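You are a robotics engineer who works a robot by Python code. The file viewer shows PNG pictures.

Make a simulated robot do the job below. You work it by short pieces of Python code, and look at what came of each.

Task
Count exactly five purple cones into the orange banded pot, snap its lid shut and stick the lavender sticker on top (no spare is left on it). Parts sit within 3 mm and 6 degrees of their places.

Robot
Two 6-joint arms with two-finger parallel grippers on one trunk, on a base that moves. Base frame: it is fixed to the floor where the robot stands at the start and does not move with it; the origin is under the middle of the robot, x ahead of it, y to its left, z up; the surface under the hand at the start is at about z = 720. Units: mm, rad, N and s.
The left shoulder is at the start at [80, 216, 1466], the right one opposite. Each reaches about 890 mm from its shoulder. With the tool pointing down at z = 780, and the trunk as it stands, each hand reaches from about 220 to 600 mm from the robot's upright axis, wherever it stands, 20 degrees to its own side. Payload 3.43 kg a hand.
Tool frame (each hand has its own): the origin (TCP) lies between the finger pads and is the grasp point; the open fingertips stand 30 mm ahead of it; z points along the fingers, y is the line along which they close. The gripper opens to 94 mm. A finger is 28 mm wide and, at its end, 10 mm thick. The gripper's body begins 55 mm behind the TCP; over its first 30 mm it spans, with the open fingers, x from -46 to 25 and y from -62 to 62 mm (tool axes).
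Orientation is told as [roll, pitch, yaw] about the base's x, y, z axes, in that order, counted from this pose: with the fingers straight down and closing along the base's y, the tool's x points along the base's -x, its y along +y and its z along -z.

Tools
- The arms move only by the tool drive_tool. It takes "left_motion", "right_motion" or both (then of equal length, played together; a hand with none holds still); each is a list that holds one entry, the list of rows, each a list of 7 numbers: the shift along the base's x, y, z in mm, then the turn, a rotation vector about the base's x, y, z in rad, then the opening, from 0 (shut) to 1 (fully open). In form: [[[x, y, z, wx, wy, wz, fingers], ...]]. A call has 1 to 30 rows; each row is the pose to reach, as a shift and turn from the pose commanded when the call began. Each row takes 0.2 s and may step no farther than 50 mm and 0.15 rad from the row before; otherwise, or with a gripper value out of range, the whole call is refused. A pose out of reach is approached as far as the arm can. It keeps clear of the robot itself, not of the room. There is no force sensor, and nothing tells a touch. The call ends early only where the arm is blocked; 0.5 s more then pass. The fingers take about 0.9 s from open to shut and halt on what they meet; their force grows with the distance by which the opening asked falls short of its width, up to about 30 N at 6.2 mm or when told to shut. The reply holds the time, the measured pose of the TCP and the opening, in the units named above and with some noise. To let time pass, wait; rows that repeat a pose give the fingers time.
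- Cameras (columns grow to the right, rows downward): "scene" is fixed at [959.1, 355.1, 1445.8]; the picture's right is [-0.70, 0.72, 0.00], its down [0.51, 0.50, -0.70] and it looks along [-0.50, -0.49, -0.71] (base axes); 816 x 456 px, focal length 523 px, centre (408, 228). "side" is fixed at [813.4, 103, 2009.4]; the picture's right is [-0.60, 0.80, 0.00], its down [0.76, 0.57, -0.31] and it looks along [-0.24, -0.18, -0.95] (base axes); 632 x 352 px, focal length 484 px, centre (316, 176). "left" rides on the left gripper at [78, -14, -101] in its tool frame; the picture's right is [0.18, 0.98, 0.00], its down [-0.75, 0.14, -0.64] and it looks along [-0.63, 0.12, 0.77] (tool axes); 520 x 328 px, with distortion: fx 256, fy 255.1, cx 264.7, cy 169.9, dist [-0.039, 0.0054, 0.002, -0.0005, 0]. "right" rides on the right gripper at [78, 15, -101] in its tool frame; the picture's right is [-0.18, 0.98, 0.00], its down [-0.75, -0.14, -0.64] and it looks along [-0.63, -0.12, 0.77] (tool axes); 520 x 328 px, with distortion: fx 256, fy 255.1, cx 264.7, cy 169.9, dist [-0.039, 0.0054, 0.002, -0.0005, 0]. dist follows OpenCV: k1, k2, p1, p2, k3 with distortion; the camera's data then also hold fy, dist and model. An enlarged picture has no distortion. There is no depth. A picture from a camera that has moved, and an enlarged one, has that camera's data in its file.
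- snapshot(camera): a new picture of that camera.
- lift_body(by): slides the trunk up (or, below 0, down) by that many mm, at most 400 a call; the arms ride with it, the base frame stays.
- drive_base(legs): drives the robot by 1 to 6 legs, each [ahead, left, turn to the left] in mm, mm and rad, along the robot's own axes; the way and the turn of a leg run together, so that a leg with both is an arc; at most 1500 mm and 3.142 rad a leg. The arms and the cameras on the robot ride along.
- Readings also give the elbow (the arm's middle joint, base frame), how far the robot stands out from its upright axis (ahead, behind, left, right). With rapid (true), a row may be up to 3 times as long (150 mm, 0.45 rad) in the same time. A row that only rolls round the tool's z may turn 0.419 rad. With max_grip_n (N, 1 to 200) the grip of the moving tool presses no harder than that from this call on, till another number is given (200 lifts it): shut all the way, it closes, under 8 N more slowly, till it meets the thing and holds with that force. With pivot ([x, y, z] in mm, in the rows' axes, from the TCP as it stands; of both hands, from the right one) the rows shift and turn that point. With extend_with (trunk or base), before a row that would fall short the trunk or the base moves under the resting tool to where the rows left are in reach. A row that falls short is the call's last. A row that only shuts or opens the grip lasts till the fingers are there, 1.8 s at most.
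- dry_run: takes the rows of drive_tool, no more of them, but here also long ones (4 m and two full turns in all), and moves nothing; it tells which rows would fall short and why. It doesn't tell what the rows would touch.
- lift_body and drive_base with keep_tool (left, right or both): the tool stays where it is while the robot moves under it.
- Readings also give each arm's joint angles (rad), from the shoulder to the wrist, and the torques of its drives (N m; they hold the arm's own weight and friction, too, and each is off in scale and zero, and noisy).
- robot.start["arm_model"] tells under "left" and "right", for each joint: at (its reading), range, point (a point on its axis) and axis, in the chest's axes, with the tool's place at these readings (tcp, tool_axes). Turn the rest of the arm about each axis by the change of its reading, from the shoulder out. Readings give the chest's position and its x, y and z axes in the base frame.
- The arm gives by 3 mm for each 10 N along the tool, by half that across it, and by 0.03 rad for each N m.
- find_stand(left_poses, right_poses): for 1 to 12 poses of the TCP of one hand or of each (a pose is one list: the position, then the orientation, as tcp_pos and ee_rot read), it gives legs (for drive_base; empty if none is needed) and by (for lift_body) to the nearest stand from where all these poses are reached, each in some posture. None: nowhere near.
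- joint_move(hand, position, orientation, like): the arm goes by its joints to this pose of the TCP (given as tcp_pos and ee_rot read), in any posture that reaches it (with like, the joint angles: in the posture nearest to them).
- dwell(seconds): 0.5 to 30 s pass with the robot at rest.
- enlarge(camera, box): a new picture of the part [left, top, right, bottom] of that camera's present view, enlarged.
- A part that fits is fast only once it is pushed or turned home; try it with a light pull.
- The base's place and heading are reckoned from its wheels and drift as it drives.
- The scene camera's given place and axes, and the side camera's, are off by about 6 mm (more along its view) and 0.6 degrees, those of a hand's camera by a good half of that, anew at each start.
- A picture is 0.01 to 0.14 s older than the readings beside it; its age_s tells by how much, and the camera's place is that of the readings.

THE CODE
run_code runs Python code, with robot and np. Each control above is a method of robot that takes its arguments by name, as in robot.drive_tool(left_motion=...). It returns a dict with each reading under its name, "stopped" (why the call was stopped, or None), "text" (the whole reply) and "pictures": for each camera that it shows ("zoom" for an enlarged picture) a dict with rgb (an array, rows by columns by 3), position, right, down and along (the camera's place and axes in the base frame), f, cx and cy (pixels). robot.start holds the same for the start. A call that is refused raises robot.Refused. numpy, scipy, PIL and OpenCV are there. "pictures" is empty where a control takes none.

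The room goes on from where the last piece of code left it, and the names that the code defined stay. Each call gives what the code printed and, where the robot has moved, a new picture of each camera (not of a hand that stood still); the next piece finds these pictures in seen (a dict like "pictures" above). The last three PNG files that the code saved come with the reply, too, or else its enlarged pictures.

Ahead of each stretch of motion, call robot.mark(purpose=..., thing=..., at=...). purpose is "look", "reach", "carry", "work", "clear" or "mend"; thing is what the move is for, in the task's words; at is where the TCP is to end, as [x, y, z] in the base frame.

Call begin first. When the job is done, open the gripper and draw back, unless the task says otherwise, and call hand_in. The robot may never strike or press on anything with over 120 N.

Request:
begin()

```text
The code runs in /workdir/runs/start0.
time_s: 0.0
left_tcp_pos: [513.4, 140.2, 1013.0]
left_ee_rot: [-0.001, -0.001, -0.002]
left_gripper_width: 94.0
left_joint angles: [-0.171, 0.271, 0.0, 1.705, 0.0, -1.977, 0.171]
left_joint torques: [-1.88, 13.28, -1.3, 6.64, 0.28, -0.25, 0.16]
left_elbow: [212.4, 190.4, 1126.2]
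right_tcp_pos: [532.8, -322.7, 1007.9]
right_ee_rot: [0.0, 0.0, 0.001]
right_gripper_width: 94.2
right_joint angles: [0.232, 0.337, 0.0, 1.595, 0.0, -1.932, -0.232]
right_joint torques: [-0.31, 13.61, -0.46, 5.2, 0.15, 0.03, 0.32]
right_elbow: [232.4, -249.7, 1136.8]
trunk travel left (down, up): [-797.0, 43.0]
robot x, y, heading: [-1.5, 1.3, -0.001]
stands out: [579.0, 332.0, 304.0, 384.0]
chest position: [0.7, 1.0, 1465.8]
chest axes: [[1.0, 0.0, -0.0002], [0.0, 1.0, 0.0], [0.0002, 0.0, 1.0]]
at 0 s; pictures: scene, right, left, side
```

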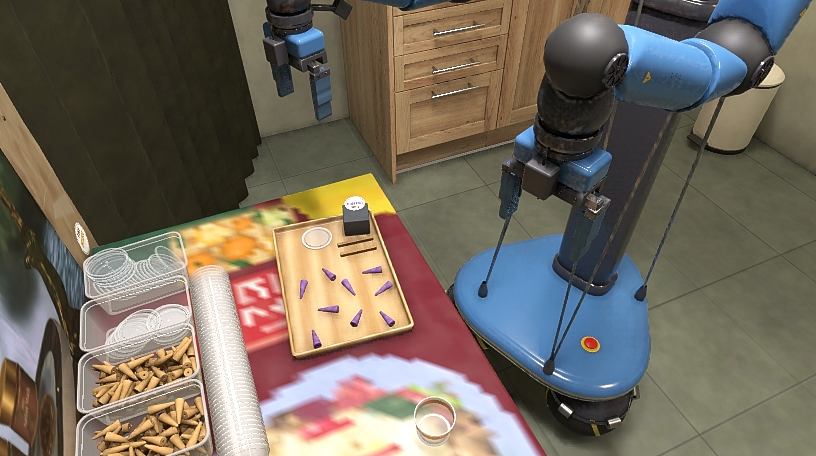

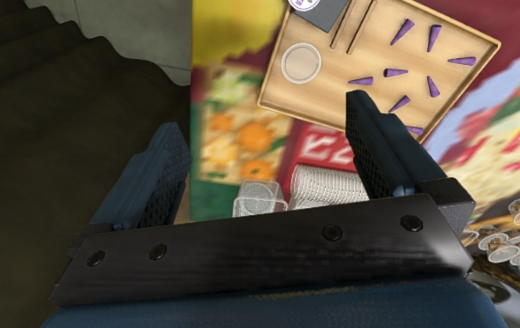

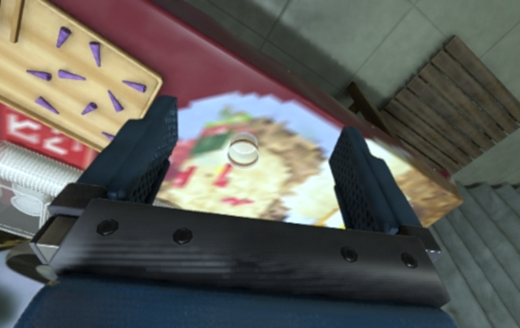

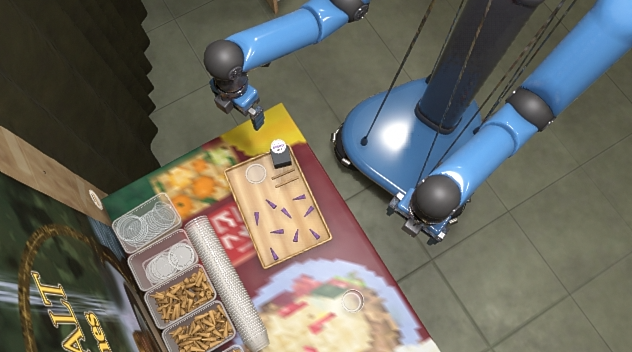

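```python
import pickle
print(robot.start.keys())
for k,v in robot.start['pictures'].items():
    print(k,{a:b for a,b in v.items() if a!='rgb'})
print(robot.start['arm_model'])
Z={}
Z['s1']=robot.enlarge(camera='scene',box=[270,180,420,290])['pictures']['zoom']
Z['s2']=robot.enlarge(camera='scene',box=[270,255,420,365])['pictures']['zoom']
Z['s3']=robot.enlarge(camera='scene',box=[390,385,490,455])['pictures']['zoom']
for k,v in Z.items():
    print(k,v['rgb'].shape,{a:b for a,b in v.items() if a!='rgb'})
```

```text
dict_keys(['stopped', 'text', 'time_s', 'left_tcp_pos', 'left_ee_rot', 'left_gripper_width', 'left_joint angles', 'left_joint torques', 'left_elbow', 'right_tcp_pos', 'right_ee_rot', 'right_gripper_width', 'right_joint angles', 'right_joint torques', 'right_elbow', 'trunk travel left (down, up)', 'robot x, y, heading', 'stands out', 'chest position', 'chest axes', 'pictures', 'arm_model'])
scene {'position': array([ 959.1,  355.1, 1445.8]), 'right': array([-0.6981,  0.716 ,  0.    ]), 'down': array([ 0.5102,  0.4974, -0.7016]), 'along': array([-0.5024, -0.4898, -0.7125]), 'f': 523.0, 'cx': 408.0, 'cy': 228.0, 'age_s': 0.05}
right {'position': array([ 454.4, -308.4, 1107.9]), 'right': array([1.853e-01, 9.827e-01, 9.000e-04]), 'down': array([ 0.7541, -0.1428,  0.641 ]), 'along': array([ 0.6301, -0.118 , -0.7675]), 'f': 256.0, 'cx': 264.7, 'cy': 169.9, 'fy': 255.1, 'dist': array([-0.039 ,  0.0054,  0.002 , -0.0005,  0.    ]), 'model': 'radial', 'age_s': 0.048}
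left {'position': array([ 435.6,  125.8, 1112.4]), 'right': array([-1.851e-01,  9.827e-01,  9.000e-04]), 'down': array([0.7541, 0.1414, 0.6414]), 'along': array([ 0.6302,  0.1195, -0.7672]), 'f': 256.0, 'cx': 264.7, 'cy': 169.9, 'fy': 255.1, 'dist': array([-0.039 ,  0.0054,  0.002 , -0.0005,  0.    ]), 'model': 'radial', 'age_s': 0.035}
side {'position': array([ 813.4,  103. , 2009.4]), 'right': array([-0.6035,  0.7973,  0.    ]), 'down': array([ 0.7593,  0.5747, -0.3051]), 'along': array([-0.2433, -0.1841, -0.9523]), 'f': 483.6, 'cx': 316.0, 'cy': 176.0, 'age_s': 0.023}
{'left': {'at': [-0.17157, 0.27122, 0.0, 1.70571, 0.0, -1.97693, 0.17157], 'range': [[-1.8675, 1.8675], [-1.15192, 2.16421], [0.0, 0.0], [0.03491, 2.56563], [-2.86234, 2.86234], [-2.00713, 2.00713], [-3.00197, 3.00197]], 'point': [[79.6, 215.7, 102.1], [79.7, 215.7, 0.2], [108.4, 210.7, -104.5], [210.5, 193.0, -339.0], [316.9, 174.6, -332.9], [512.4, 140.7, -247.5], [512.4, 140.7, -317.5]], 'axis': [[-0.0002, 0.0, 1.0], [-0.1707, -0.9853, 0.0], [0.0, 0.0, 0.0], [-0.1707, -0.9853, 0.0], [-0.9051, 0.1568, -0.3953], [-0.1707, -0.9853, 0.0], [-0.0002, 0.0, 1.0]], 'slides': [False, False, False, False, False, False, False], 'tcp': [512.4, 140.7, -452.5], 'tool_axes': [[-1.0, 0.0, -0.0002], [0.0, 1.0, 0.0], [0.0002, 0.0, -1.0]]}, 'right': {'at': [0.23161, 0.33702, 0.0, 1.59523, 0.0, -1.93225, -0.23161], 'range': [[-1.8675, 1.8675], [-1.15192, 2.16421], [0.0, 0.0], [0.03491, 2.56563], [-2.86234, 2.86234], [-2.00713, 2.00713], [-3.00197, 3.00197]], 'point': [[79.6, -215.6, 102.1], [79.7, -215.6, 0.2], [114.7, -223.8, -102.4], [230.4, -251.1, -329.5], [335.6, -275.9, -328.2], [532.2, -322.3, -251.8], [532.2, -322.3, -321.8]], 'axis': [[0.0002, 0.0, -1.0], [-0.2295, -0.9733, 0.0], [0.0, 0.0, 0.0], [-0.2295, -0.9733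, 0.0], [0.9103, -0.2146, 0.3539], [-0.2295, -0.9733, 0.0001], [0.0003, -0.0001, -1.0]], 'slides': [False, False, False, False, False, False, False], 'tcp': [532.3, -322.3, -456.8], 'tool_axes': [[-1.0, 0.0, -0.0003], [0.0, 1.0, -0.0001], [0.0003, -0.0001, -1.0]]}}
s1 (456, 816, 3) {'position': array([ 959.1,  355.1, 1445.8]), 'right': array([-0.6981,  0.716 ,  0.    ]), 'down': array([ 0.5102,  0.4974, -0.7016]), 'along': array([-0.5024, -0.4898, -0.7125]), 'f': 2168.2, 'cx': 669.2, 'cy': 199.0, 'age_s': 0.05}
s2 (456, 816, 3) {'position': array([ 959.1,  355.1, 1445.8]), 'right': array([-0.6981,  0.716 ,  0.    ]), 'down': array([ 0.5102,  0.4974, -0.7016]), 'along': array([-0.5024, -0.4898, -0.7125]), 'f': 2168.2, 'cx': 669.2, 'cy': -111.9, 'age_s': 0.05}
s3 (456, 816, 3) {'position': array([ 959.1,  355.1, 1445.8]), 'right': array([-0.6981,  0.716 ,  0.    ]), 'down': array([ 0.5102,  0.4974, -0.7016]), 'along': array([-0.5024, -0.4898, -0.7125]), 'f': 3407.1, 'cx': 199.5, 'cy': -1022.7, 'age_s': 0.05}
at 0 s; pictures: 002_zoom.png, 003_zoom.png, 004_zoom.png
```

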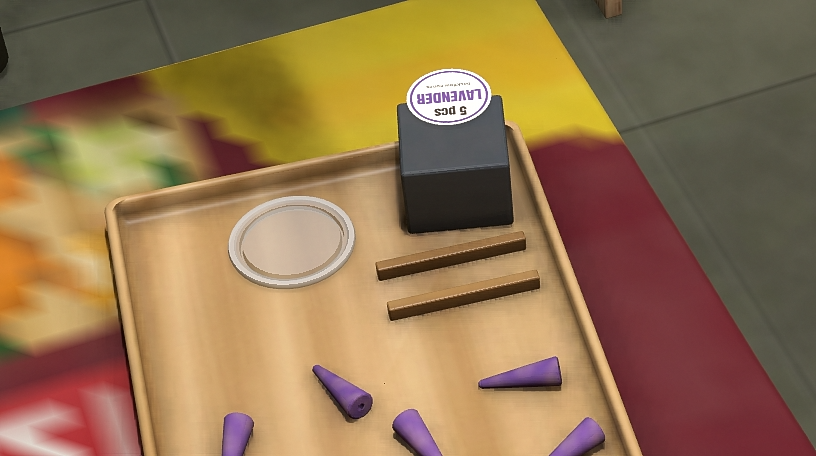

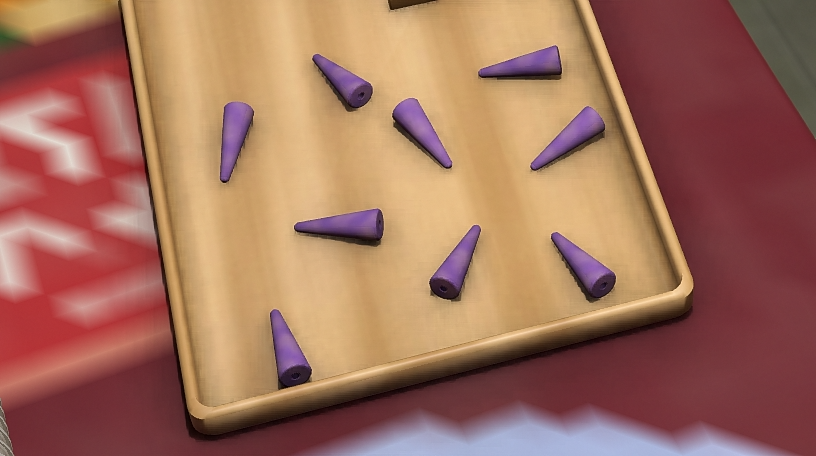

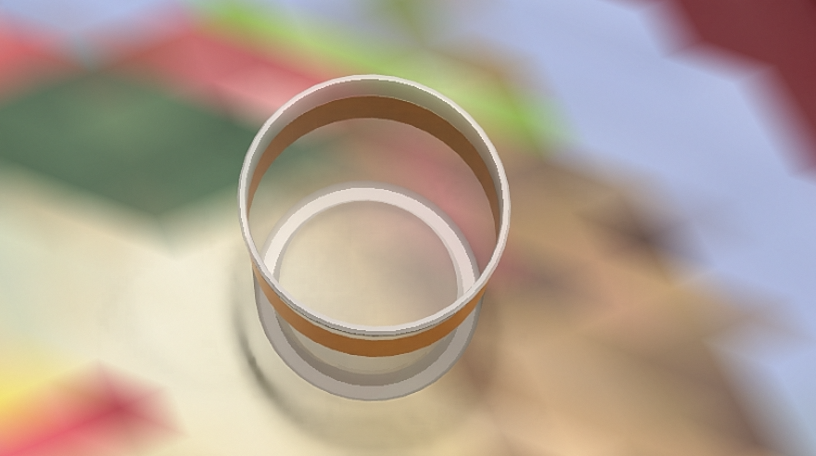

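```python
Z['d1']=robot.enlarge(camera='side',box=[220,130,330,200])['pictures']['zoom']
Z['d2']=robot.enlarge(camera='side',box=[230,185,350,275])['pictures']['zoom']
Z['d3']=robot.enlarge(camera='side',box=[310,275,400,325])['pictures']['zoom']
for k,v in Z.items():
    print(k,v['rgb'].shape,{a:b for a,b in v.items() if a in ('f','cx','cy')})
```

```text
s1 (456, 816, 3) {'f': 2168.2, 'cx': 669.2, 'cy': 199.0}
s2 (456, 816, 3) {'f': 2168.2, 'cx': 669.2, 'cy': -111.9}
s3 (456, 816, 3) {'f': 3407.1, 'cx': 199.5, 'cy': -1022.7}
d1 (352, 632, 3) {'f': 2431.6, 'cx': 522.2, 'cy': 231.3}
d2 (352, 632, 3) {'f': 1891.2, 'cx': 417.7, 'cy': -35.2}
d3 (352, 632, 3) {'f': 3395.6, 'cx': 42.1, 'cy': -694.8}
at 0 s; pictures: 005_zoom.png, 006_zoom.png, 007_zoom.png
```

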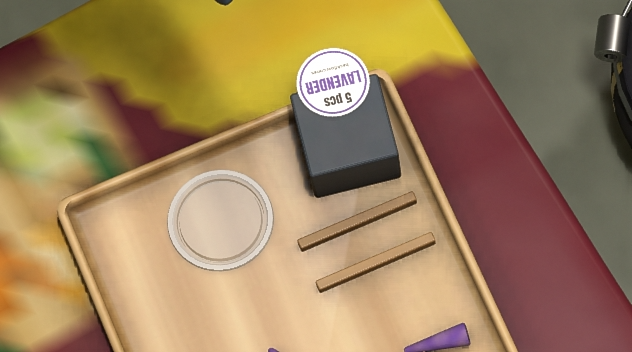

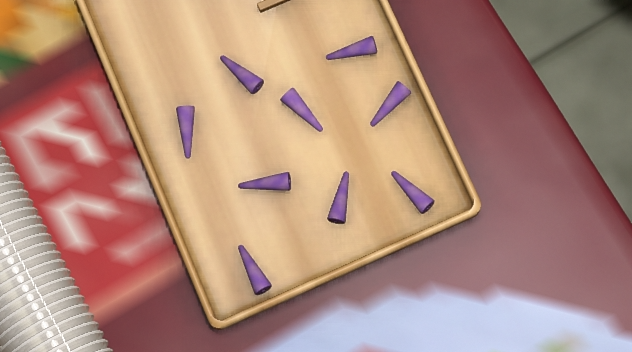

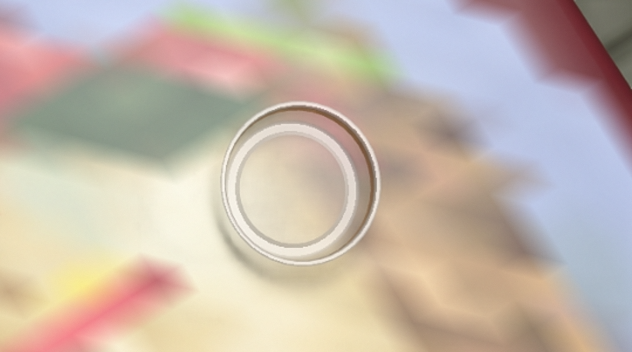

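```python
Z['r1']=robot.enlarge(camera='right',box=[255,0,395,90])['pictures']['zoom']
Z['r2']=robot.enlarge(camera='right',box=[330,10,510,140])['pictures']['zoom']
Z['l1']=robot.enlarge(camera='left',box=[200,120,290,180])['pictures']['zoom']
for k in ['r1','r2','l1']:
    v=Z[k];print(k,v['rgb'].shape,{a:b for a,b in v.items() if a!='rgb'})
```

```text
r1 (327, 520, 3) {'position': array([ 454.4, -308.4, 1107.9]), 'right': array([1.853e-01, 9.827e-01, 9.000e-04]), 'down': array([ 0.7541, -0.1428,  0.641 ]), 'along': array([ 0.6301, -0.118 , -0.7675]), 'f': 879.3, 'cx': 46.0, 'cy': 604.4, 'age_s': 0.048}
r2 (327, 520, 3) {'position': array([ 454.4, -308.4, 1107.9]), 'right': array([1.853e-01, 9.827e-01, 9.000e-04]), 'down': array([ 0.7541, -0.1428,  0.641 ]), 'along': array([ 0.6301, -0.118 , -0.7675]), 'f': 601.5, 'cx': -120.4, 'cy': 398.2, 'age_s': 0.048}
l1 (327, 520, 3) {'position': array([ 435.6,  125.8, 1112.4]), 'right': array([-1.851e-01,  9.827e-01,  9.000e-04]), 'down': array([0.7541, 0.1414, 0.6414]), 'along': array([ 0.6302,  0.1195, -0.7672]), 'f': 1386.7, 'cx': 367.1, 'cy': 272.5, 'age_s': 0.035}
at 0 s; pictures: 008_zoom.png, 009_zoom.png, 010_zoom.png
```

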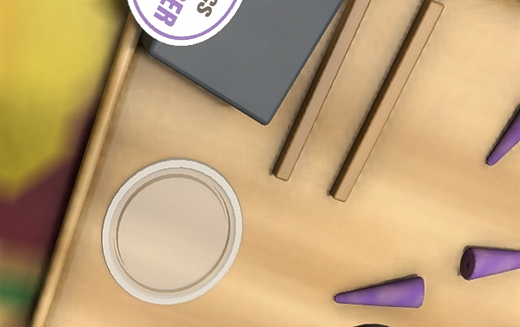

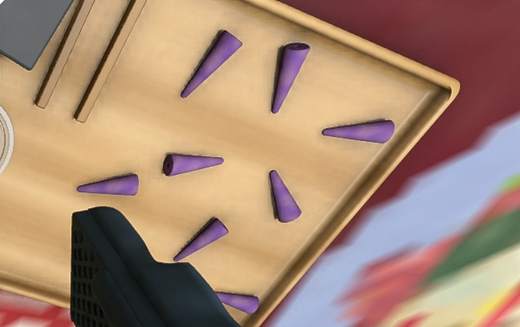

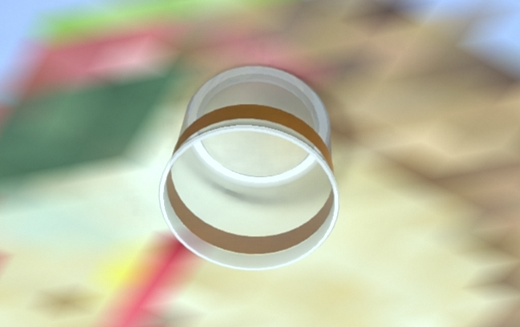

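```python
import cv2
from PIL import Image
from scipy.optimize import least_squares
from scipy.spatial.transform import Rotation as Rot
np.set_printoptions(precision=2,suppress=True,linewidth=160)
def ray(p,uv):
    u,v=uv
    if 'dist' in p and p.get('dist') is not None:
        K=np.array([[p['f'],0,p['cx']],[0,p.get('fy',p['f']),p['cy']],[0,0,1.]])
        x,y=cv2.undistortPoints(np.array([[[u,v]]],float),K,np.array(p['dist']))[0,0]
    else:
        x=(u-p['cx'])/p['f'];y=(v-p['cy'])/p.get('fy',p['f'])
    d=x*np.array(p['right'])+y*np.array(p['down'])+np.array(p['along'])
    return np.array(p['position'],float),d/np.linalg.norm(d)
def onz(p,uv,z):
    o,d=ray(p,uv);return o+d*(z-o[2])/d[2]
def proj(p,X):
    X=np.atleast_2d(X)-np.array(p['position'])
    c=X@np.array([p['right'],p['down'],p['along']]).T
    x=c[:,0]/c[:,2];y=c[:,1]/c[:,2]
    if 'dist' in p and p.get('dist') is not None:
        k1,k2,p1,p2,k3=p['dist'];r2=x*x+y*y;g=1+k1*r2+k2*r2*r2+k3*r2**3
        x,y=x*g+2*p1*x*y+p2*(r2+2*x*x),y*g+p1*(r2+2*y*y)+2*p2*x*y
    return np.stack([x*p['f']+p['cx'],y*p.get('fy',p['f'])+p['cy']],1)
def tri(obs):
    A=np.zeros((3,3));b=np.zeros(3);rs=[]
    for p,uv in obs:
        o,d=ray(p,uv);M=np.eye(3)-np.outer(d,d);A+=M;b+=M@o;rs.append((o,M))
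    X=np.linalg.solve(A,b)
    return X,[round(float(np.linalg.norm(M@(X-o))),1) for o,M in rs]
print('lid',tri([(Z['s1'],(292,241)),(Z['d1'],(220,220)),(Z['r1'],(172,232))]))
print('pot rim',tri([(Z['s3'],(374,203)),(Z['d3'],(301,183)),(Z['l1'],(250,197))]))
print('pot bot',tri([(Z['s3'],(368,290)),(Z['d3'],(292,190)),(Z['l1'],(256,126))]))
print('sticker',tri([(Z['s1'],(449,96)),(Z['d1'],(333,82))]))
print('block corner',tri([(Z['s1'],(402,174)),(Z['d1'],(311,178)),(Z['r1'],(267,123))]))
print('tip',tri([(Z['s2'],(480,73)),(Z['d2'],(327,57)),(Z['r2'],(182,96))]))
print('tip',tri([(Z['s2'],(295,228)),(Z['d2'],(239,186)),(Z['r2'],(175,260))]))
print('tip',tri([(Z['s2'],(553,234)),(Z['d2'],(392,173)),(Z['r2'],(323,132))]))
Z['s4']=robot.enlarge(camera='scene',box=[325,185,385,245])['pictures']['zoom']
Z['s5']=robot.enlarge(camera='scene',box=[292,220,342,256])['pictures']['zoom']
Z['d4']=robot.enlarge(camera='side',box=[255,135,305,175])['pictures']['zoom']
```

```text
lid (array([ 579.83, -277.95,  702.16]), [11.2, 11.7, 6.3])
pot rim (array([702.91, 142.9 , 748.67]), [13.6, 9.6, 6.9])
pot bot (array([703.39, 142.87, 706.64]), [14.2, 9.8, 7.4])
sticker (array([ 469.28, -285.57,  707.73]), [6.6, 6.6])
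block corner (array([ 536.37, -242.68,  739.27]), [10.2, 11.2, 5.4])
tip (array([ 576.88, -146.47,  705.34]), [10.9, 12.5, 5.4])
tip (array([ 687.81, -138.12,  708.51]), [11.2, 12.0, 5.5])
tip (array([615.18, -58.29, 708.59]), [10.7, 12.4, 4.7])
at 0 s; pictures: 011_zoom.png, 012_zoom.png, 013_zoom.png
```

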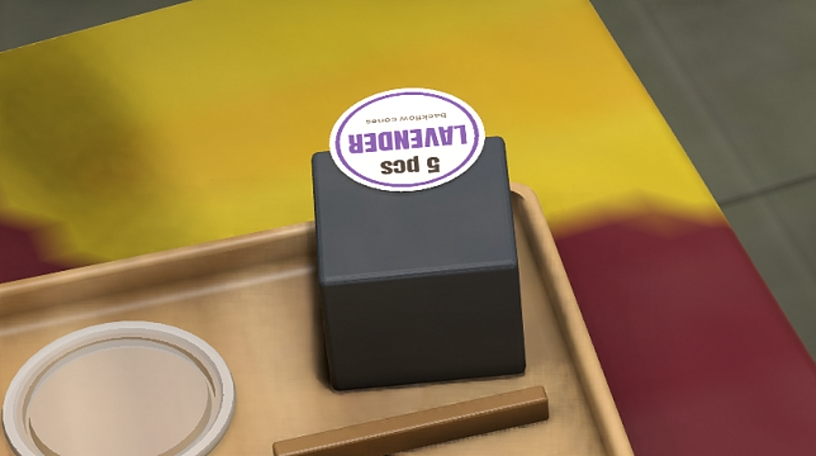

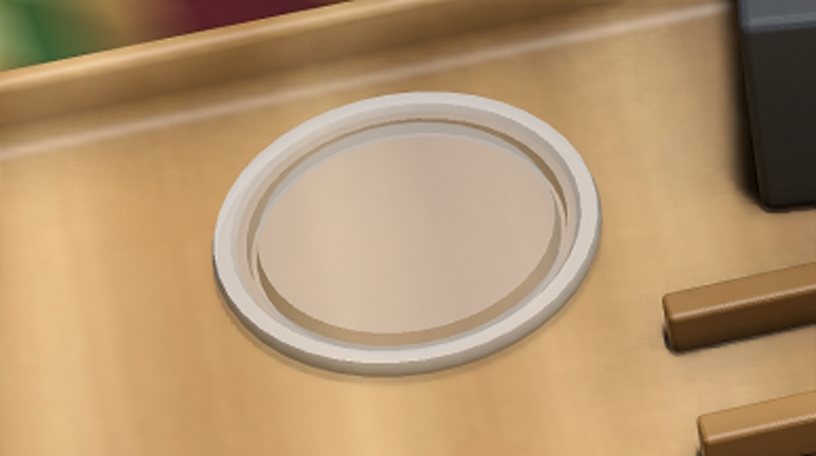

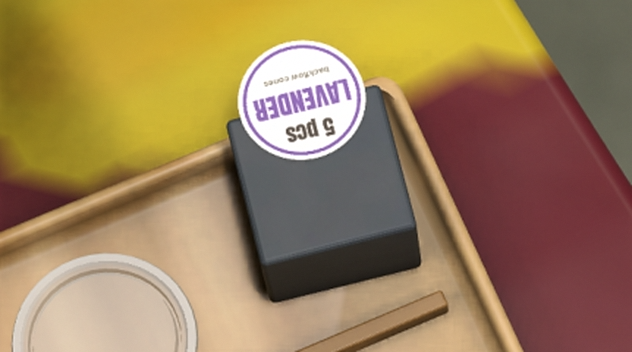

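```python
Z['sgR']=robot.enlarge(camera='scene',box=[240,0,370,130])['pictures']['zoom']
Z['sgL']=robot.enlarge(camera='scene',box=[470,100,650,280])['pictures']['zoom']
Z['dgR']=robot.enlarge(camera='side',box=[190,50,300,140])['pictures']['zoom']
```

```text
at 0 s; pictures: 014_zoom.png, 015_zoom.png, 016_zoom.png
```

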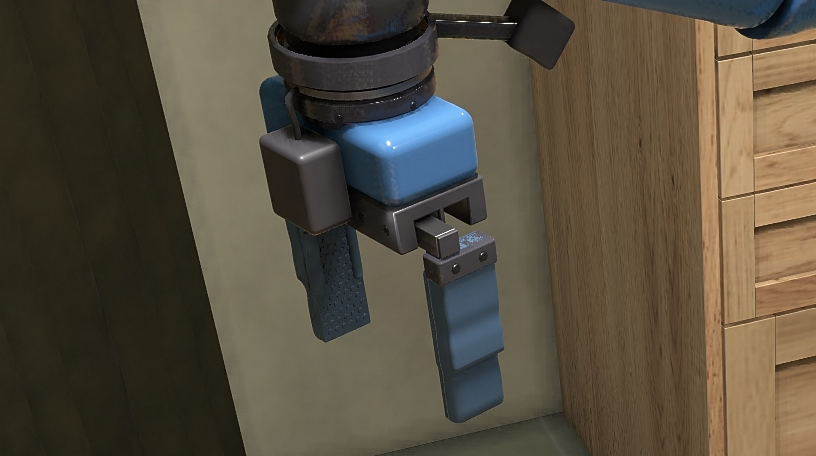

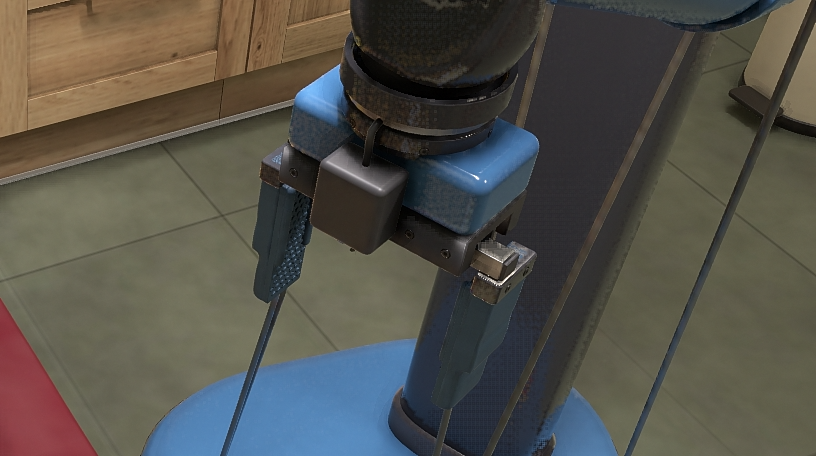

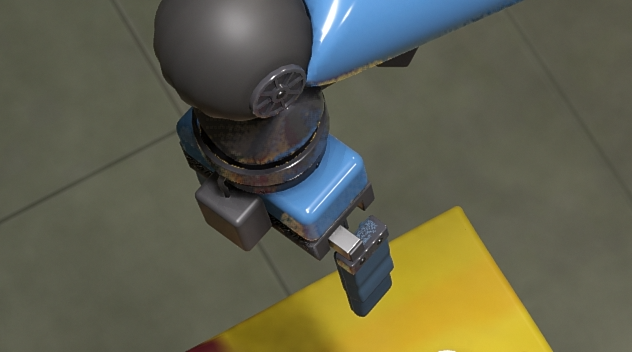

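```python
Z['l2']=robot.enlarge(camera='left',box=[0,10,180,150])['pictures']['zoom']
Z['r3']=robot.enlarge(camera='right',box=[270,0,360,56])['pictures']['zoom']
Z['dgL']=robot.enlarge(camera='side',box=[380,170,480,260])['pictures']['zoom']
```

```text
at 0 s; pictures: 017_zoom.png, 018_zoom.png, 019_zoom.png
```

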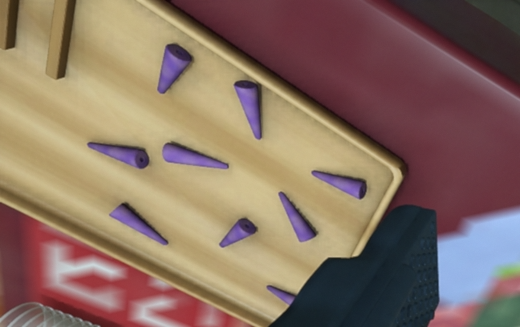

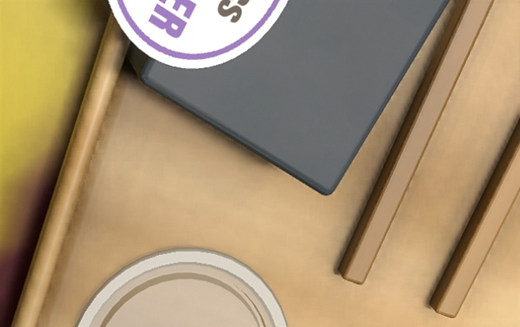

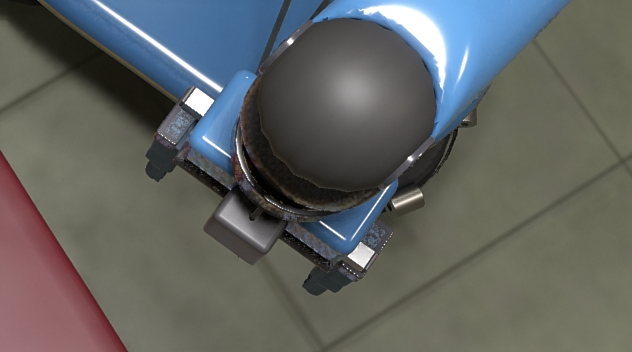

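```python
R0=np.diag([-1.,1,-1])
def toolR(rpy): return Rot.from_euler('xyz',rpy).as_matrix()@R0
S0=robot.start
def pose(r,h): return np.array(r[h+'_tcp_pos'],float),toolR(r[h+'_ee_rot'])
Z['rf1']=robot.enlarge(camera='right',box=[110,100,230,220])['pictures']['zoom']
Z['rf2']=robot.enlarge(camera='right',box=[320,75,450,205])['pictures']['zoom']
Z['lf1']=robot.enlarge(camera='left',box=[90,80,220,210])['pictures']['zoom']
Z['lf2']=robot.enlarge(camera='left',box=[300,110,420,230])['pictures']['zoom']
def drawpoly(img,p,X,col=(255,0,0),closed=True,sc=1):
    uv=(proj(p,X))*sc-0.5
    cv2.polylines(img,[np.round(uv*16).astype(np.int32)],closed,col,1,cv2.LINE_AA,4)
def fingers(img,p,t,R,w,sc=1):
    for s in (1,-1):
        X=np.array([[14,s*w/2,30],[-14,s*w/2,30],[-14,s*(w/2+10),30],[14,s*(w/2+10),30]])
        drawpoly(img,p,X@R.T+t,sc=sc)
        X=np.array([[14,s*w/2,30],[-14,s*w/2,30],[-14,s*(w/2),0],[14,s*(w/2),0]])
        drawpoly(img,p,X@R.T+t,(0,255,0),sc=sc)
ims=[]
for k,h in [('rf1','right'),('rf2','right'),('lf1','left'),('lf2','left')]:
    im=(255*(Z[k]['rgb']/255.)**0.55).astype(np.uint8).copy();fingers(im,Z[k],*pose(S0,h),94);ims.append(im)
Image.fromarray(np.vstack([np.hstack(ims[:2]),np.hstack(ims[2:])])).save('a.png')
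ims=[]
for k,h in [('sgR','right'),('sgL','left')]:
    im=Z[k]['rgb'].copy();fingers(im,Z[k],*pose(S0,h),94);ims.append(im)
Image.fromarray(np.vstack(ims)).save('b.png')
ims=[]
for k,h in [('dgR','right'),('dgL','left')]:
    im=Z[k]['rgb'].copy();fingers(im,Z[k],*pose(S0,h),94);ims.append(im)
Image.fromarray(np.vstack(ims)).save('c.png')
```

```text
at 0 s; pictures: a.png, b.png, c.png
```

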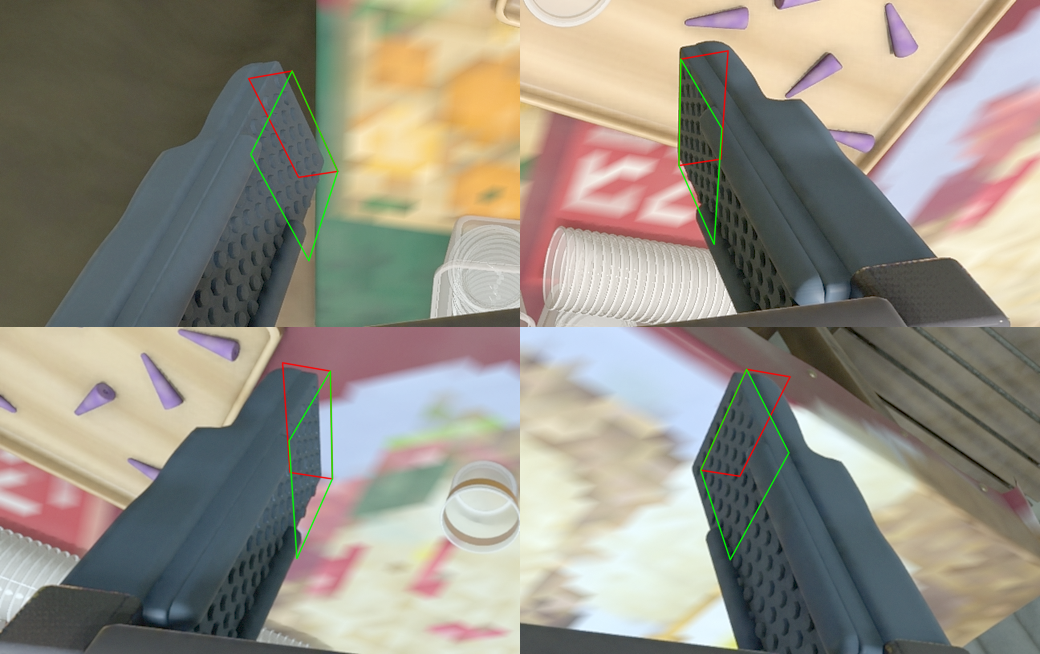

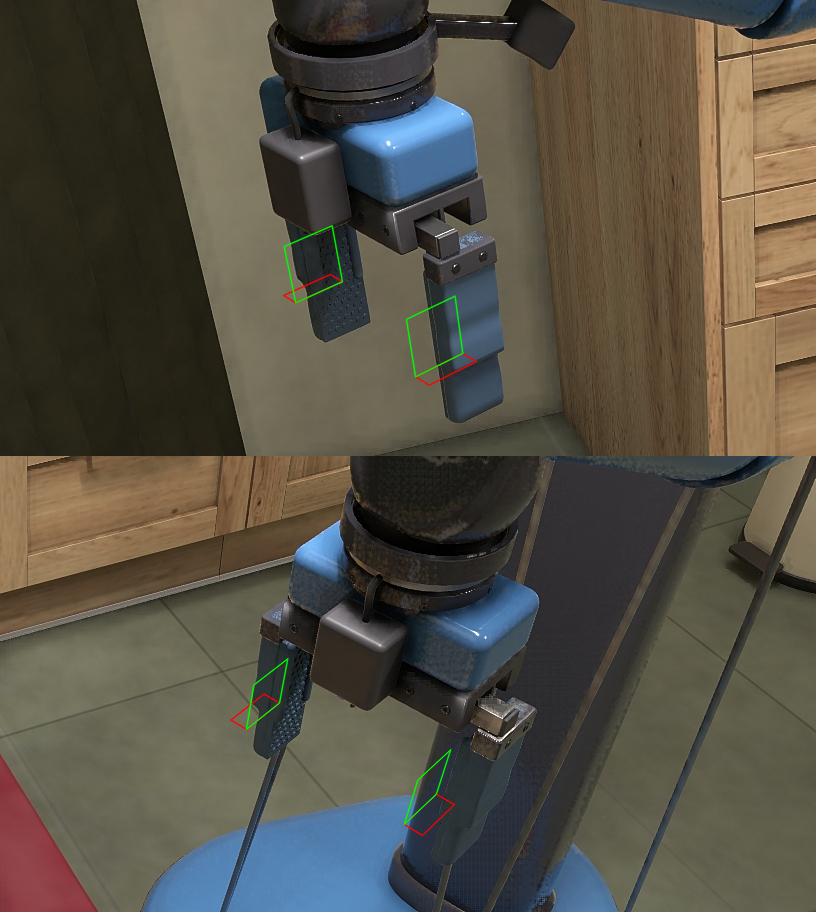

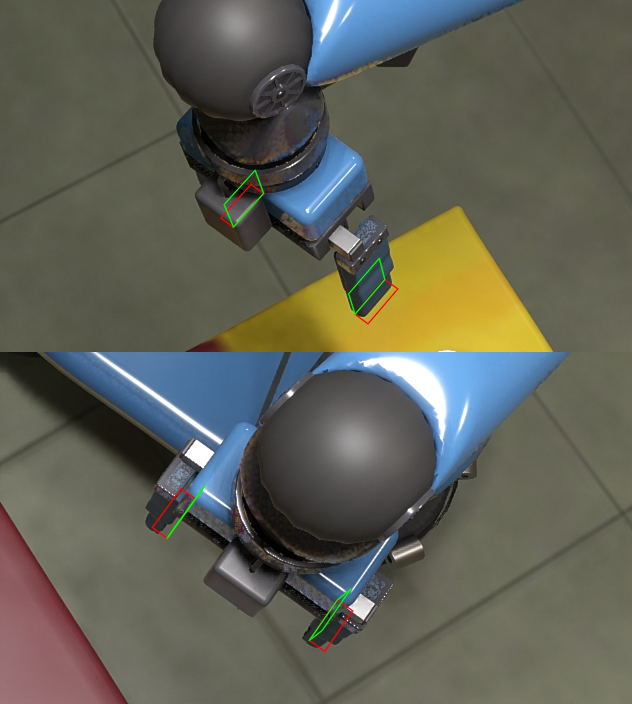

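```python
def camof(k): return {'s':'scene','d':'side','r':'right','l':'left'}[k[0]]
CAL={c:np.zeros(6) for c in ['scene','side','right','left']}
def corr(p,c,cal=None):
    # correction in the camera's own axes: shift (mm), rotvec (rad)
    v=(CAL if cal is None else cal)[c]
    A=np.array([p['right'],p['down'],p['along']]).T
    U,_,Vt=np.linalg.svd(A);A=U@Vt
    B=A@Rot.from_rotvec(v[3:]).as_matrix()
    q=dict(p);q['position']=np.array(p['position'])+A@v[:3];q['right'],q['down'],q['along']=B.T
    return q
def C(k): return corr(Z[k],camof(k))
pts={
'A':[('s2',315.5,57.5),('d2',222.5,58.5),('r2',79,190),('l2',90,145)],
'B':[('s2',482,73.5),('d2',328.5,57),('r2',183.5,95),('l2',161.5,90.5)],
'C':[('s2',534,166.5),('d2',373,123.5),('r2',274.5,110.5),('l2',258,136)],
'D':[('s2',448.5,164.5),('d2',320.5,129.5),('r2',221,160),('l2',226,166)],
'E':[('s2',225.5,179),('d2',188,156),('l2',165,242.5)],
'F':[('s2',298,228),('d2',240.5,186),('r2',176,258.5),('l2',222.5,244.5)],
'G':[('s2',477,229),('d2',346,174),('r2',273,172.5),('l2',281.5,194.5)],
'H':[('s2',555.5,236.5),('d2',393.5,174),('r2',325,132),('l2',314.5,173)],
'I':[('s2',275,313),('d2',241,247.5),('l2',269,288)],
'lid':[('s1',292,240),('d1',220.5,220),('r1',172.5,232)],
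'rim':[('s3',374,203),('d3',301,183),('l1',250,197)],
'bot':[('s3',368,290),('d3',292,190),('l1',256,126)],
'blk':[('s4',322,279),('d4',262,263),('r3',329,192)],
'stk':[('s4',407,139.5),('d4',302,100)],
}
tR,RR=pose(S0,'right');tL,RL=pose(S0,'left')
def T(h,x): 
    t,R=(tR,RR) if h=='r' else (tL,RL); return R@np.array(x,float)+t
known=[('sgR',(346.5,331.5),T('r',[0,-47,30]),1.),('sgR',(478,412),T('r',[0,56,29.5]),1.),('dgR',(376.5,300),T('r',[0,56,29.5]),1.),
('sgL',(284,288),T('l',[0,-47,30]),1.5),('sgL',(461,397),T('l',[0,56,29.5]),2.),
('dgL',(153,178),T('l',[-13,-52,29]),2.),('dgL',(311,293),T('l',[-13,52,29]),2.),
('rf1',(279,62),T('r',[14,-47,30]),1.),('rf1',(324,163),T('r',[-14,-47,30]),1.),
('rf2',(161,48),T('r',[14,47,30]),1.),('rf2',(158,160),T('r',[-14,47,30]),1.),
('lf1',(319,46),T('l',[14,-47,30]),1.),('lf1',(322,151),T('l',[-14,-47,30]),1.),
('lf2',(213,46),T('l',[14,47,30]),1.),('lf2',(172,140),T('l',[-14,47,30]),1.)]
cams=['scene','side','right','left'];names=list(pts)
def rres(p,uv,X):
    o,d=ray(p,uv);v=X-o;e=v-d*(v@d)
    return np.array([e@p['right'],e@p['down']])
def res(x):
    cal={c:x[6*i:6*i+6] for i,c in enumerate(cams)};P=x[24:].reshape(-1,3);r=[]
    for c in cams:
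        s=1 if c in('scene','side') else .55
        r+=list(cal[c]/(s*np.array([5,5,9,.009,.009,.009])))
    cc={}
    def G(k):
        if k not in cc: cc[k]=corr(Z[k],camof(k),cal)
        return cc[k]
    for n,X in zip(names,P):
        for k,u,v in pts[n]: r+=list(rres(G(k),(u,v),X)/0.6)
    for k,uv,X,s in known: r+=list(rres(G(k),uv,X)/s)
    zt=P[:9,2];r+=list((zt-zt.mean())/0.3)
    return np.array(r)
x0=np.r_[np.zeros(24),np.concatenate([tri([(Z[k],(u,v)) for k,u,v in pts[n]])[0] for n in names])]
sol=least_squares(res,x0,x_scale=np.r_[np.tile([1,1,1,.002,.002,.002],4),np.ones(len(x0)-24)])
print(sol.cost,len(sol.fun));cov=np.linalg.inv(sol.jac.T@sol.jac);sd=np.sqrt(np.diag(cov))
for i,c in enumerate(cams): CAL[c]=sol.x[6*i:6*i+6];print(c,CAL[c][:3],np.degrees(CAL[c][3:]))
P0=dict(zip(names,sol.x[24:].reshape(-1,3)))
for i,n in enumerate(names): print(n,P0[n],sd[24+3*i:27+3*i],tri([(C(k),(u,v)) for k,u,v in pts[n]])[1])
for k,uv,X,s in known: print(k,rres(C(k),uv,X))
```

```text
12.618785576154968 159
scene [-3.31 -4.53  2.99] [ 0.92 -0.57 -0.1 ]
side [ 0.9  -2.63 -0.41] [-0.26  0.14 -0.26]
right [1.11 1.26 3.18] [-0.04  0.16  0.  ]
left [ 2.65  0.57 -1.3 ] [ 0.21 -0.12  0.05]
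A [ 623.7  -207.31  724.25] [0.85 0.88 1.41] [0.1, 0.4, 0.5, 0.3]
B [ 577.96 -148.55  724.16] [0.84 0.82 1.41] [0.2, 0.5, 0.4, 0.1]
C [596.68 -94.48 724.15] [0.86 0.79 1.42] [0.3, 0.4, 0.4, 0.2]
D [ 621.62 -120.83  724.17] [0.86 0.82 1.42] [0.0, 0.1, 0.3, 0.1]
E [ 692.05 -181.92  724.16] [0.94 0.98 1.43] [0.1, 0.1, 0.1]
F [ 686.22 -139.95  724.1 ] [0.92 0.88 1.42] [0.4, 0.1, 0.3, 0.2]
G [635.69 -87.28 724.23] [0.88 0.81 1.42] [0.2, 0.3, 0.2, 0.4]
H [615.62 -61.5  724.16] [0.88 0.79 1.42] [0.2, 0.2, 0.1, 0.1]
I [ 719.25 -113.23  724.28] [0.99 0.9  1.43] [0.2, 0.1, 0.3]
lid [ 582.03 -276.47  725.55] [0.85 0.92 1.63] [0.2, 0.3, 0.5]
rim [699.8  139.7  759.66] [1.1  0.85 1.67] [0.1, 0.1, 0.1]
bot [700.13 139.55 718.8 ] [1.16 0.89 1.87] [0.2, 0.1, 0.3]
blk [ 539.16 -243.29  761.73] [0.78 0.8  1.44] [0.4, 0.3, 0.0]
stk [ 489.79 -267.24  761.87] [1.1  1.33 2.2 ] [0.0, 0.0]
sgR [0.   0.02]
sgR [ 0.04 -0.6 ]
dgR [-0.16 -0.12]
sgL [0.14 1.17]
sgL [-0.09 -1.36]
dgL [ 0.46 -0.94]
dgL [-0.29 -1.69]
rf1 [ 0.15 -0.06]
rf1 [0.76 0.48]
rf2 [-0.47  0.05]
rf2 [-0.31 -0.41]
lf1 [ 0.53 -0.03]
lf1 [0.6  0.43]
lf2 [ 0.12 -0.61]
lf2 [-0.47  0.81]
at 0 s; pictures: none, as the robot has not moved
```

```python
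def ortho(p,c,z,half,s=6,grid=10):
    hx,hy=half if hasattr(half,'__len__') else (half,half)
    # picture: up=+x, left=+y
    xs=c[0]+hx-(np.arange(int(2*hx*s))+.5)/s;ys=c[1]+hy-(np.arange(int(2*hy*s))+.5)/s
    X,Y=np.meshgrid(xs,ys,indexing='ij');uv=proj(p,np.stack([X.ravel(),Y.ravel(),np.full(X.size,z)],1))-0.5
    im=cv2.remap(p['rgb'],uv[:,0].reshape(X.shape).astype(np.float32),uv[:,1].reshape(X.shape).astype(np.float32),cv2.INTER_CUBIC)
    if grid:
        for x in np.arange(np.ceil((c[0]-hx)/grid)*grid,c[0]+hx,grid):
            r=int((c[0]+hx-x)*s);cv2.line(im,(0,r),(6,r),(255,0,0));cv2.putText(im,'%d'%x,(8,r+4),0,.33,(255,0,0))
        for y in np.arange(np.ceil((c[1]-hy)/grid)*grid,c[1]+hy,grid):
            r=int((c[1]+hy-y)*s);cv2.line(im,(r,0),(r,6),(255,0,0));cv2.putText(im,'%d'%y,(r-14,16),0,.33,(255,0,0))
    return im
for n,k,uv,z in [('stk L','s4',(329,142),762),('stk R','s4',(485,137),762),('stkL','d4',(238,100),762),('stkR','d4',(366,100),762),('stkT','d4',(302,40),762),('stkB','d4',(302,160.5),762),
 ('b1','d4',(227,122),762),('b2','d4',(261,265),762),('b3','d4',(418,226),762),('b4','d4',(382,85),762),
 ('b1','s4',(311,153),762),('b2','s4',(319,282),762),('b3','s4',(518,263),762),('b4','s4',(505,136),762),
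 ('lidL','s5',(213,255),726),('lidR','s5',(601,210),726),('lidL','d1',(167.5,220),726),('lidR','d1',(273.5,220),726),
 ('rimL','s3',(237,203),760),('rimR','s3',(510,203),760),('rimL','d3',(220,183),760),('rimR','d3',(381.5,183),760),
 ('botL','d3',(223,190),720),('botR','d3',(361,190),720),
 ('tab corner','dgR',(459,206),720),('tab edge -y','dgR',(186,351),720),('tab edge front','dgR',(553,351),720),
 ('tray c1','d1',(378,69),734),('tray c2','d1',(58,207),734),('tray c3','d2',(481,211),734),('tray c4','d2',(214,329),734)]:
    print(n,k,onz(C(k),uv,z))
sc=corr(S0['pictures']['scene'],'scene');sd_=corr(S0['pictures']['side'],'side')
print(onz(sc,(545,455),720),onz(sd_,(438,351),720))
Image.fromarray(ortho(sd_,(620,-100),722,(330,420),1.3,50)).save('a.png')
Image.fromarray(np.hstack([ortho(C('d4'),(503,-255),762,45),ortho(C('s4'),(503,-255),762,45)])).save('b.png')
```

```text
stk L s4 [ 504.59 -280.79  762.  ]
stk R s4 [ 475.1  -253.42  762.  ]
stkL d4 [ 502.04 -283.17  762.  ]
stkR d4 [ 477.67 -251.29  762.  ]
stkT d4 [ 474.07 -279.86  762.  ]
stkB d4 [ 505.63 -254.61  762.  ]
b1 d4 [ 509.87 -281.27  762.  ]
b2 d4 [ 540.25 -243.16  762.  ]
b3 d4 [ 500.66 -212.45  762.  ]
b4 d4 [ 470.67 -250.42  762.  ]
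b1 s4 [ 510.58 -280.86  762.  ]
b2 s4 [ 540.2  -242.63  762.  ]
b3 s4 [ 500.92 -212.32  762.  ]
b4 s4 [ 471.22 -250.02  762.  ]
lidL s5 [ 606.87 -292.7   726.  ]
lidR s5 [ 559.46 -258.03  726.  ]
lidL d1 [ 600.14 -299.81  726.  ]
lidR d1 [ 564.47 -253.13  726.  ]
rimL s3 [720.19 119.2  760.  ]
rimR s3 [679.86 160.1  760.  ]
rimL d3 [717.37 116.61 760.  ]
rimR d3 [682.38 162.49 760.  ]
botL d3 [715.72 119.43 720.  ]
botR d3 [684.88 159.86 720.  ]
tab corner dgR [ 366.22 -358.08  720.  ]
tab edge -y dgR [ 579.14 -443.91  720.  ]
tab edge front dgR [ 415.9  -230.46  720.  ]
tray c1 d1 [ 461.12 -260.48  734.  ]
tray c2 d1 [ 632.34 -350.11  734.  ]
tray c3 d2 [601.43   2.56 734.  ]
tray c4 d2 [773.04 -91.58 734.  ]
[619.71 273.05 720.  ] [665.02 382.65 720.  ]
at 0 s; pictures: a.png, b.png
```

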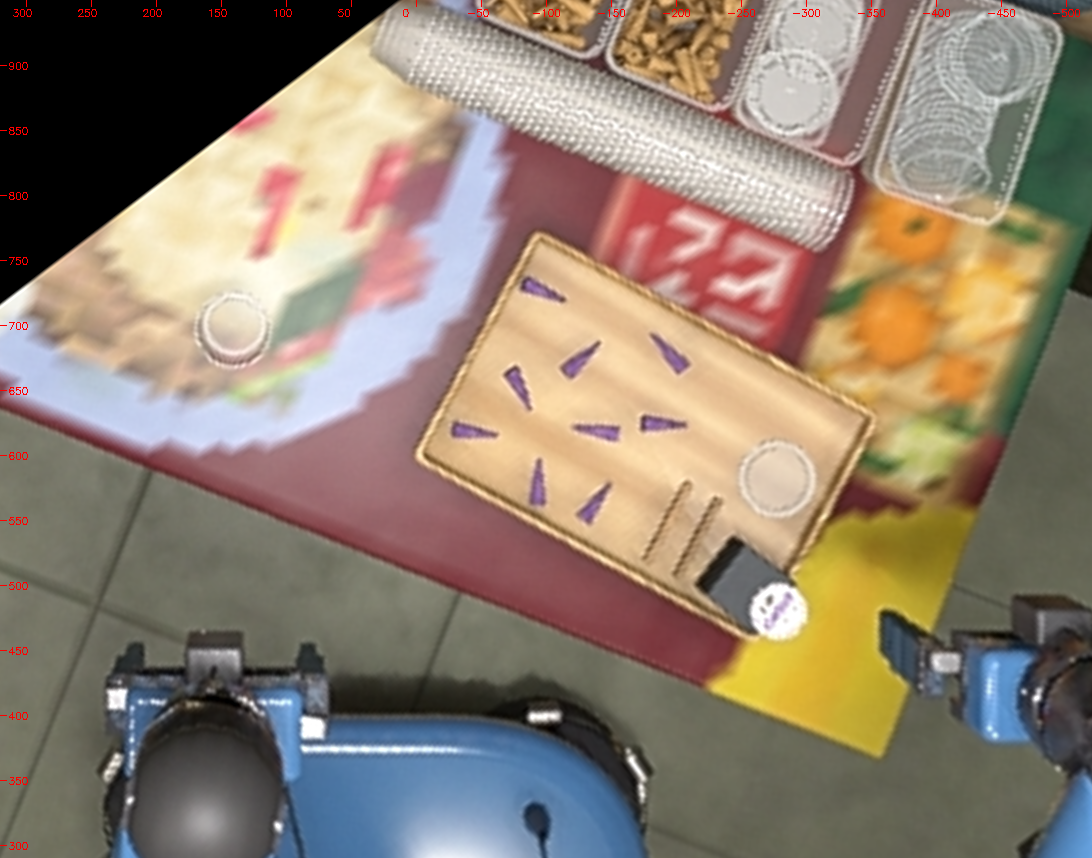

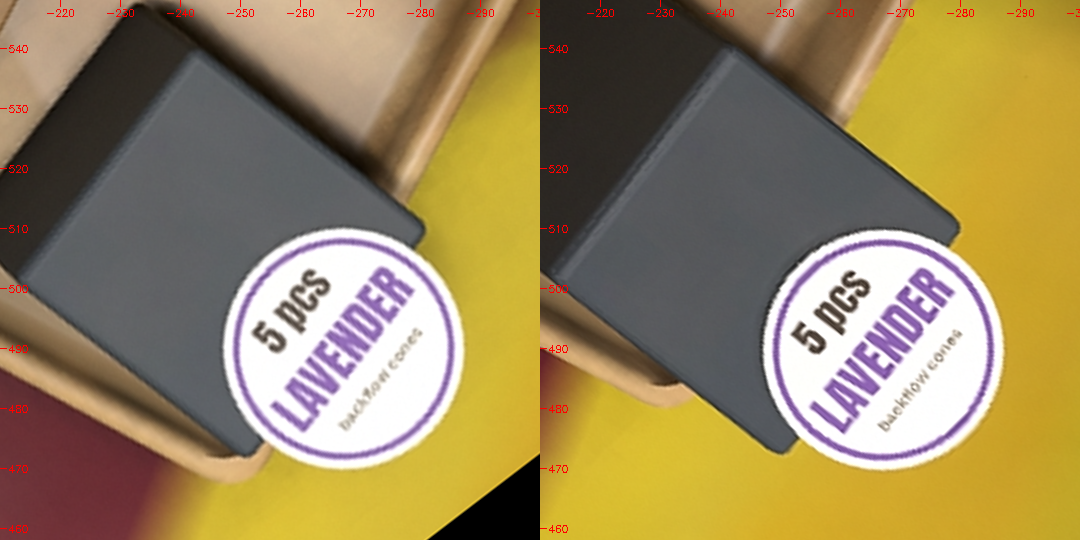

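```python
from scipy import ndimage as ndi
def purple(rgb):
    f=rgb.astype(float);return (f[...,2]-f[...,1])/(f.sum(2)/3+25)
def cone_pts(x,y,a,L,Rb,rt,z0):
    # (x,y): base centre, a: heading from base to tip
    s=np.arctan((Rb-rt)/L);ax=np.array([np.cos(a)*np.cos(s),np.sin(a)*np.cos(s),-np.sin(s)])
    e1=np.array([-np.sin(a),np.cos(a),0]);e2=np.cross(ax,e1);b=np.array([x,y,z0+Rb*np.cos(s)])
    t=np.linspace(0,2*np.pi,40,endpoint=False)[:,None];c=np.cos(t)*e1+np.sin(t)*e2
    return np.vstack([b+Rb*c,b+ax*(L-1)+rt*c,b+ax*L+.6*rt*c])
dirs=np.stack([np.cos(np.linspace(0,2*np.pi,24,endpoint=False)),np.sin(np.linspace(0,2*np.pi,24,endpoint=False))])
def blob(p,X,thr=0.1,up=3):
    m=cv2.resize(purple(p['rgb']).astype(np.float32),None,fx=up,fy=up,interpolation=cv2.INTER_LINEAR)>thr
    lab,n=ndi.label(ndi.binary_opening(m,iterations=2));uv=proj(p,X)[0]*up
    if not(0<uv[0]<m.shape[1] and 0<uv[1]<m.shape[0]): return None
    l=lab[int(uv[1]),int(uv[0])]
    if l==0: return None
    v,u=np.nonzero(lab==l);return (np.stack([u,v],1)+.5)/up
bases={'A':(360,93),'B':(559,60),'C':(595,120),'D':(404,109),'E':(239,110),'F':(379,224),'G':(444,287),'H':(602,285),'I':(294,375)}
cone={}
for n,uv in bases.items():
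    b=onz(C('s2'),uv,728);t=P0[n];a=np.arctan2(*(t-b)[1::-1]);obs=[]
    for k in ['s2','d2']:
        B=blob(C(k),(b+t)/2);obs.append((C(k),(B@dirs).max(0)))
    f=lambda x:np.concatenate([(proj(p,cone_pts(*x,722.2))@dirs).max(0)-h for p,h in obs])
    s=least_squares(f,[b[0],b[1],a,36,6.5,1.8],loss='soft_l1');cone[n]=s.x
    print(n,s.x[:2],round(np.degrees(s.x[2]),1),s.x[3:],np.abs(s.fun).mean().round(2))
AM=S0['arm_model']
def fk(h,q):
    m=AM[h];R=np.eye(3);t=np.zeros(3);el=None
    for i in range(7):
        if i==2: continue
        ax=np.array(m['axis'][i]);ax=ax/np.linalg.norm(ax);p=np.array(m['point'][i])
        if i==3: el=R@p+t
        Ri=Rot.from_rotvec(ax*(q[i]-m['at'][i])).as_matrix();t=R@(p-Ri@p)+t;R=R@Ri
    return R@np.array(m['tcp'])+t,R@np.array(m['tool_axes']).T,el
def ik(h,stand,t,R,q0=None):
    bx,by,hd,cz=stand;Rb=Rot.from_euler('z',hd).as_matrix()
    tt=Rb.T@(np.array(t)-[bx,by,cz]);Rt=Rb.T@R;m=AM[h];idx=[0,1,3,4,5,6];rg=np.array(m['range'])[idx]
    q0=np.array(m['at'] if q0 is None else q0)
    def full(x): q=np.zeros(7);q[idx]=x;return q
    def f(x):
        a,b,_=fk(h,full(x));return np.r_[a-tt,200*Rot.from_matrix(b@Rt.T).as_rotvec()]
    s=least_squares(f,np.clip(q0[idx],rg[:,0]+1e-3,rg[:,1]-1e-3),bounds=(rg[:,0],rg[:,1]),max_nfev=60)
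    q=full(s.x);return q,np.linalg.norm(s.fun),np.minimum(s.x-rg[:,0],rg[:,1]-s.x).min(),Rb@fk(h,q)[2]+[bx,by,cz]
def down(yaw): return toolR([0,0,yaw])
def pinchR(head,tilt,s=1):
    z=np.array([np.cos(head)*np.cos(tilt),np.sin(head)*np.cos(tilt),-np.sin(tilt)])
    up=np.array([np.cos(head)*np.sin(tilt),np.sin(head)*np.sin(tilt),np.cos(tilt)])
    y=s*up;return np.array([np.cross(y,z),y,z]).T
Z['base']=robot.enlarge(camera='scene',box=[400,200,700,450])['pictures']['zoom']
Z['lb']=robot.enlarge(camera='left',box=[280,40,480,230])['pictures']['zoom']
```

```text
A [ 625.17 -174.12] -93.5 [34.26  6.01  1.85] 0.23
B [ 551.38 -128.16] -38.0 [34.75  5.83  1.55] 0.28
C [562.94 -92.63] -3.0 [35.04  5.87  1.72] 0.28
D [ 616.62 -154.45] 81.7 [34.87  5.93  1.85] 0.3
E [ 667.08 -204.64] 41.8 [34.77  5.99  1.79] 0.27
F [ 663.85 -115.39] -48.2 [34.67  6.01  1.71] 0.3
G [665.12 -73.02] -153.9 [34.1   5.86  1.74] 0.32
H [620.2  -28.74] -98.4 [34.53  6.03  1.73] 0.24
I [732.34 -83.12] -113.6 [34.29  6.09  1.82] 0.31
at 0 s; pictures: 024_zoom.png, 025_zoom.png
```

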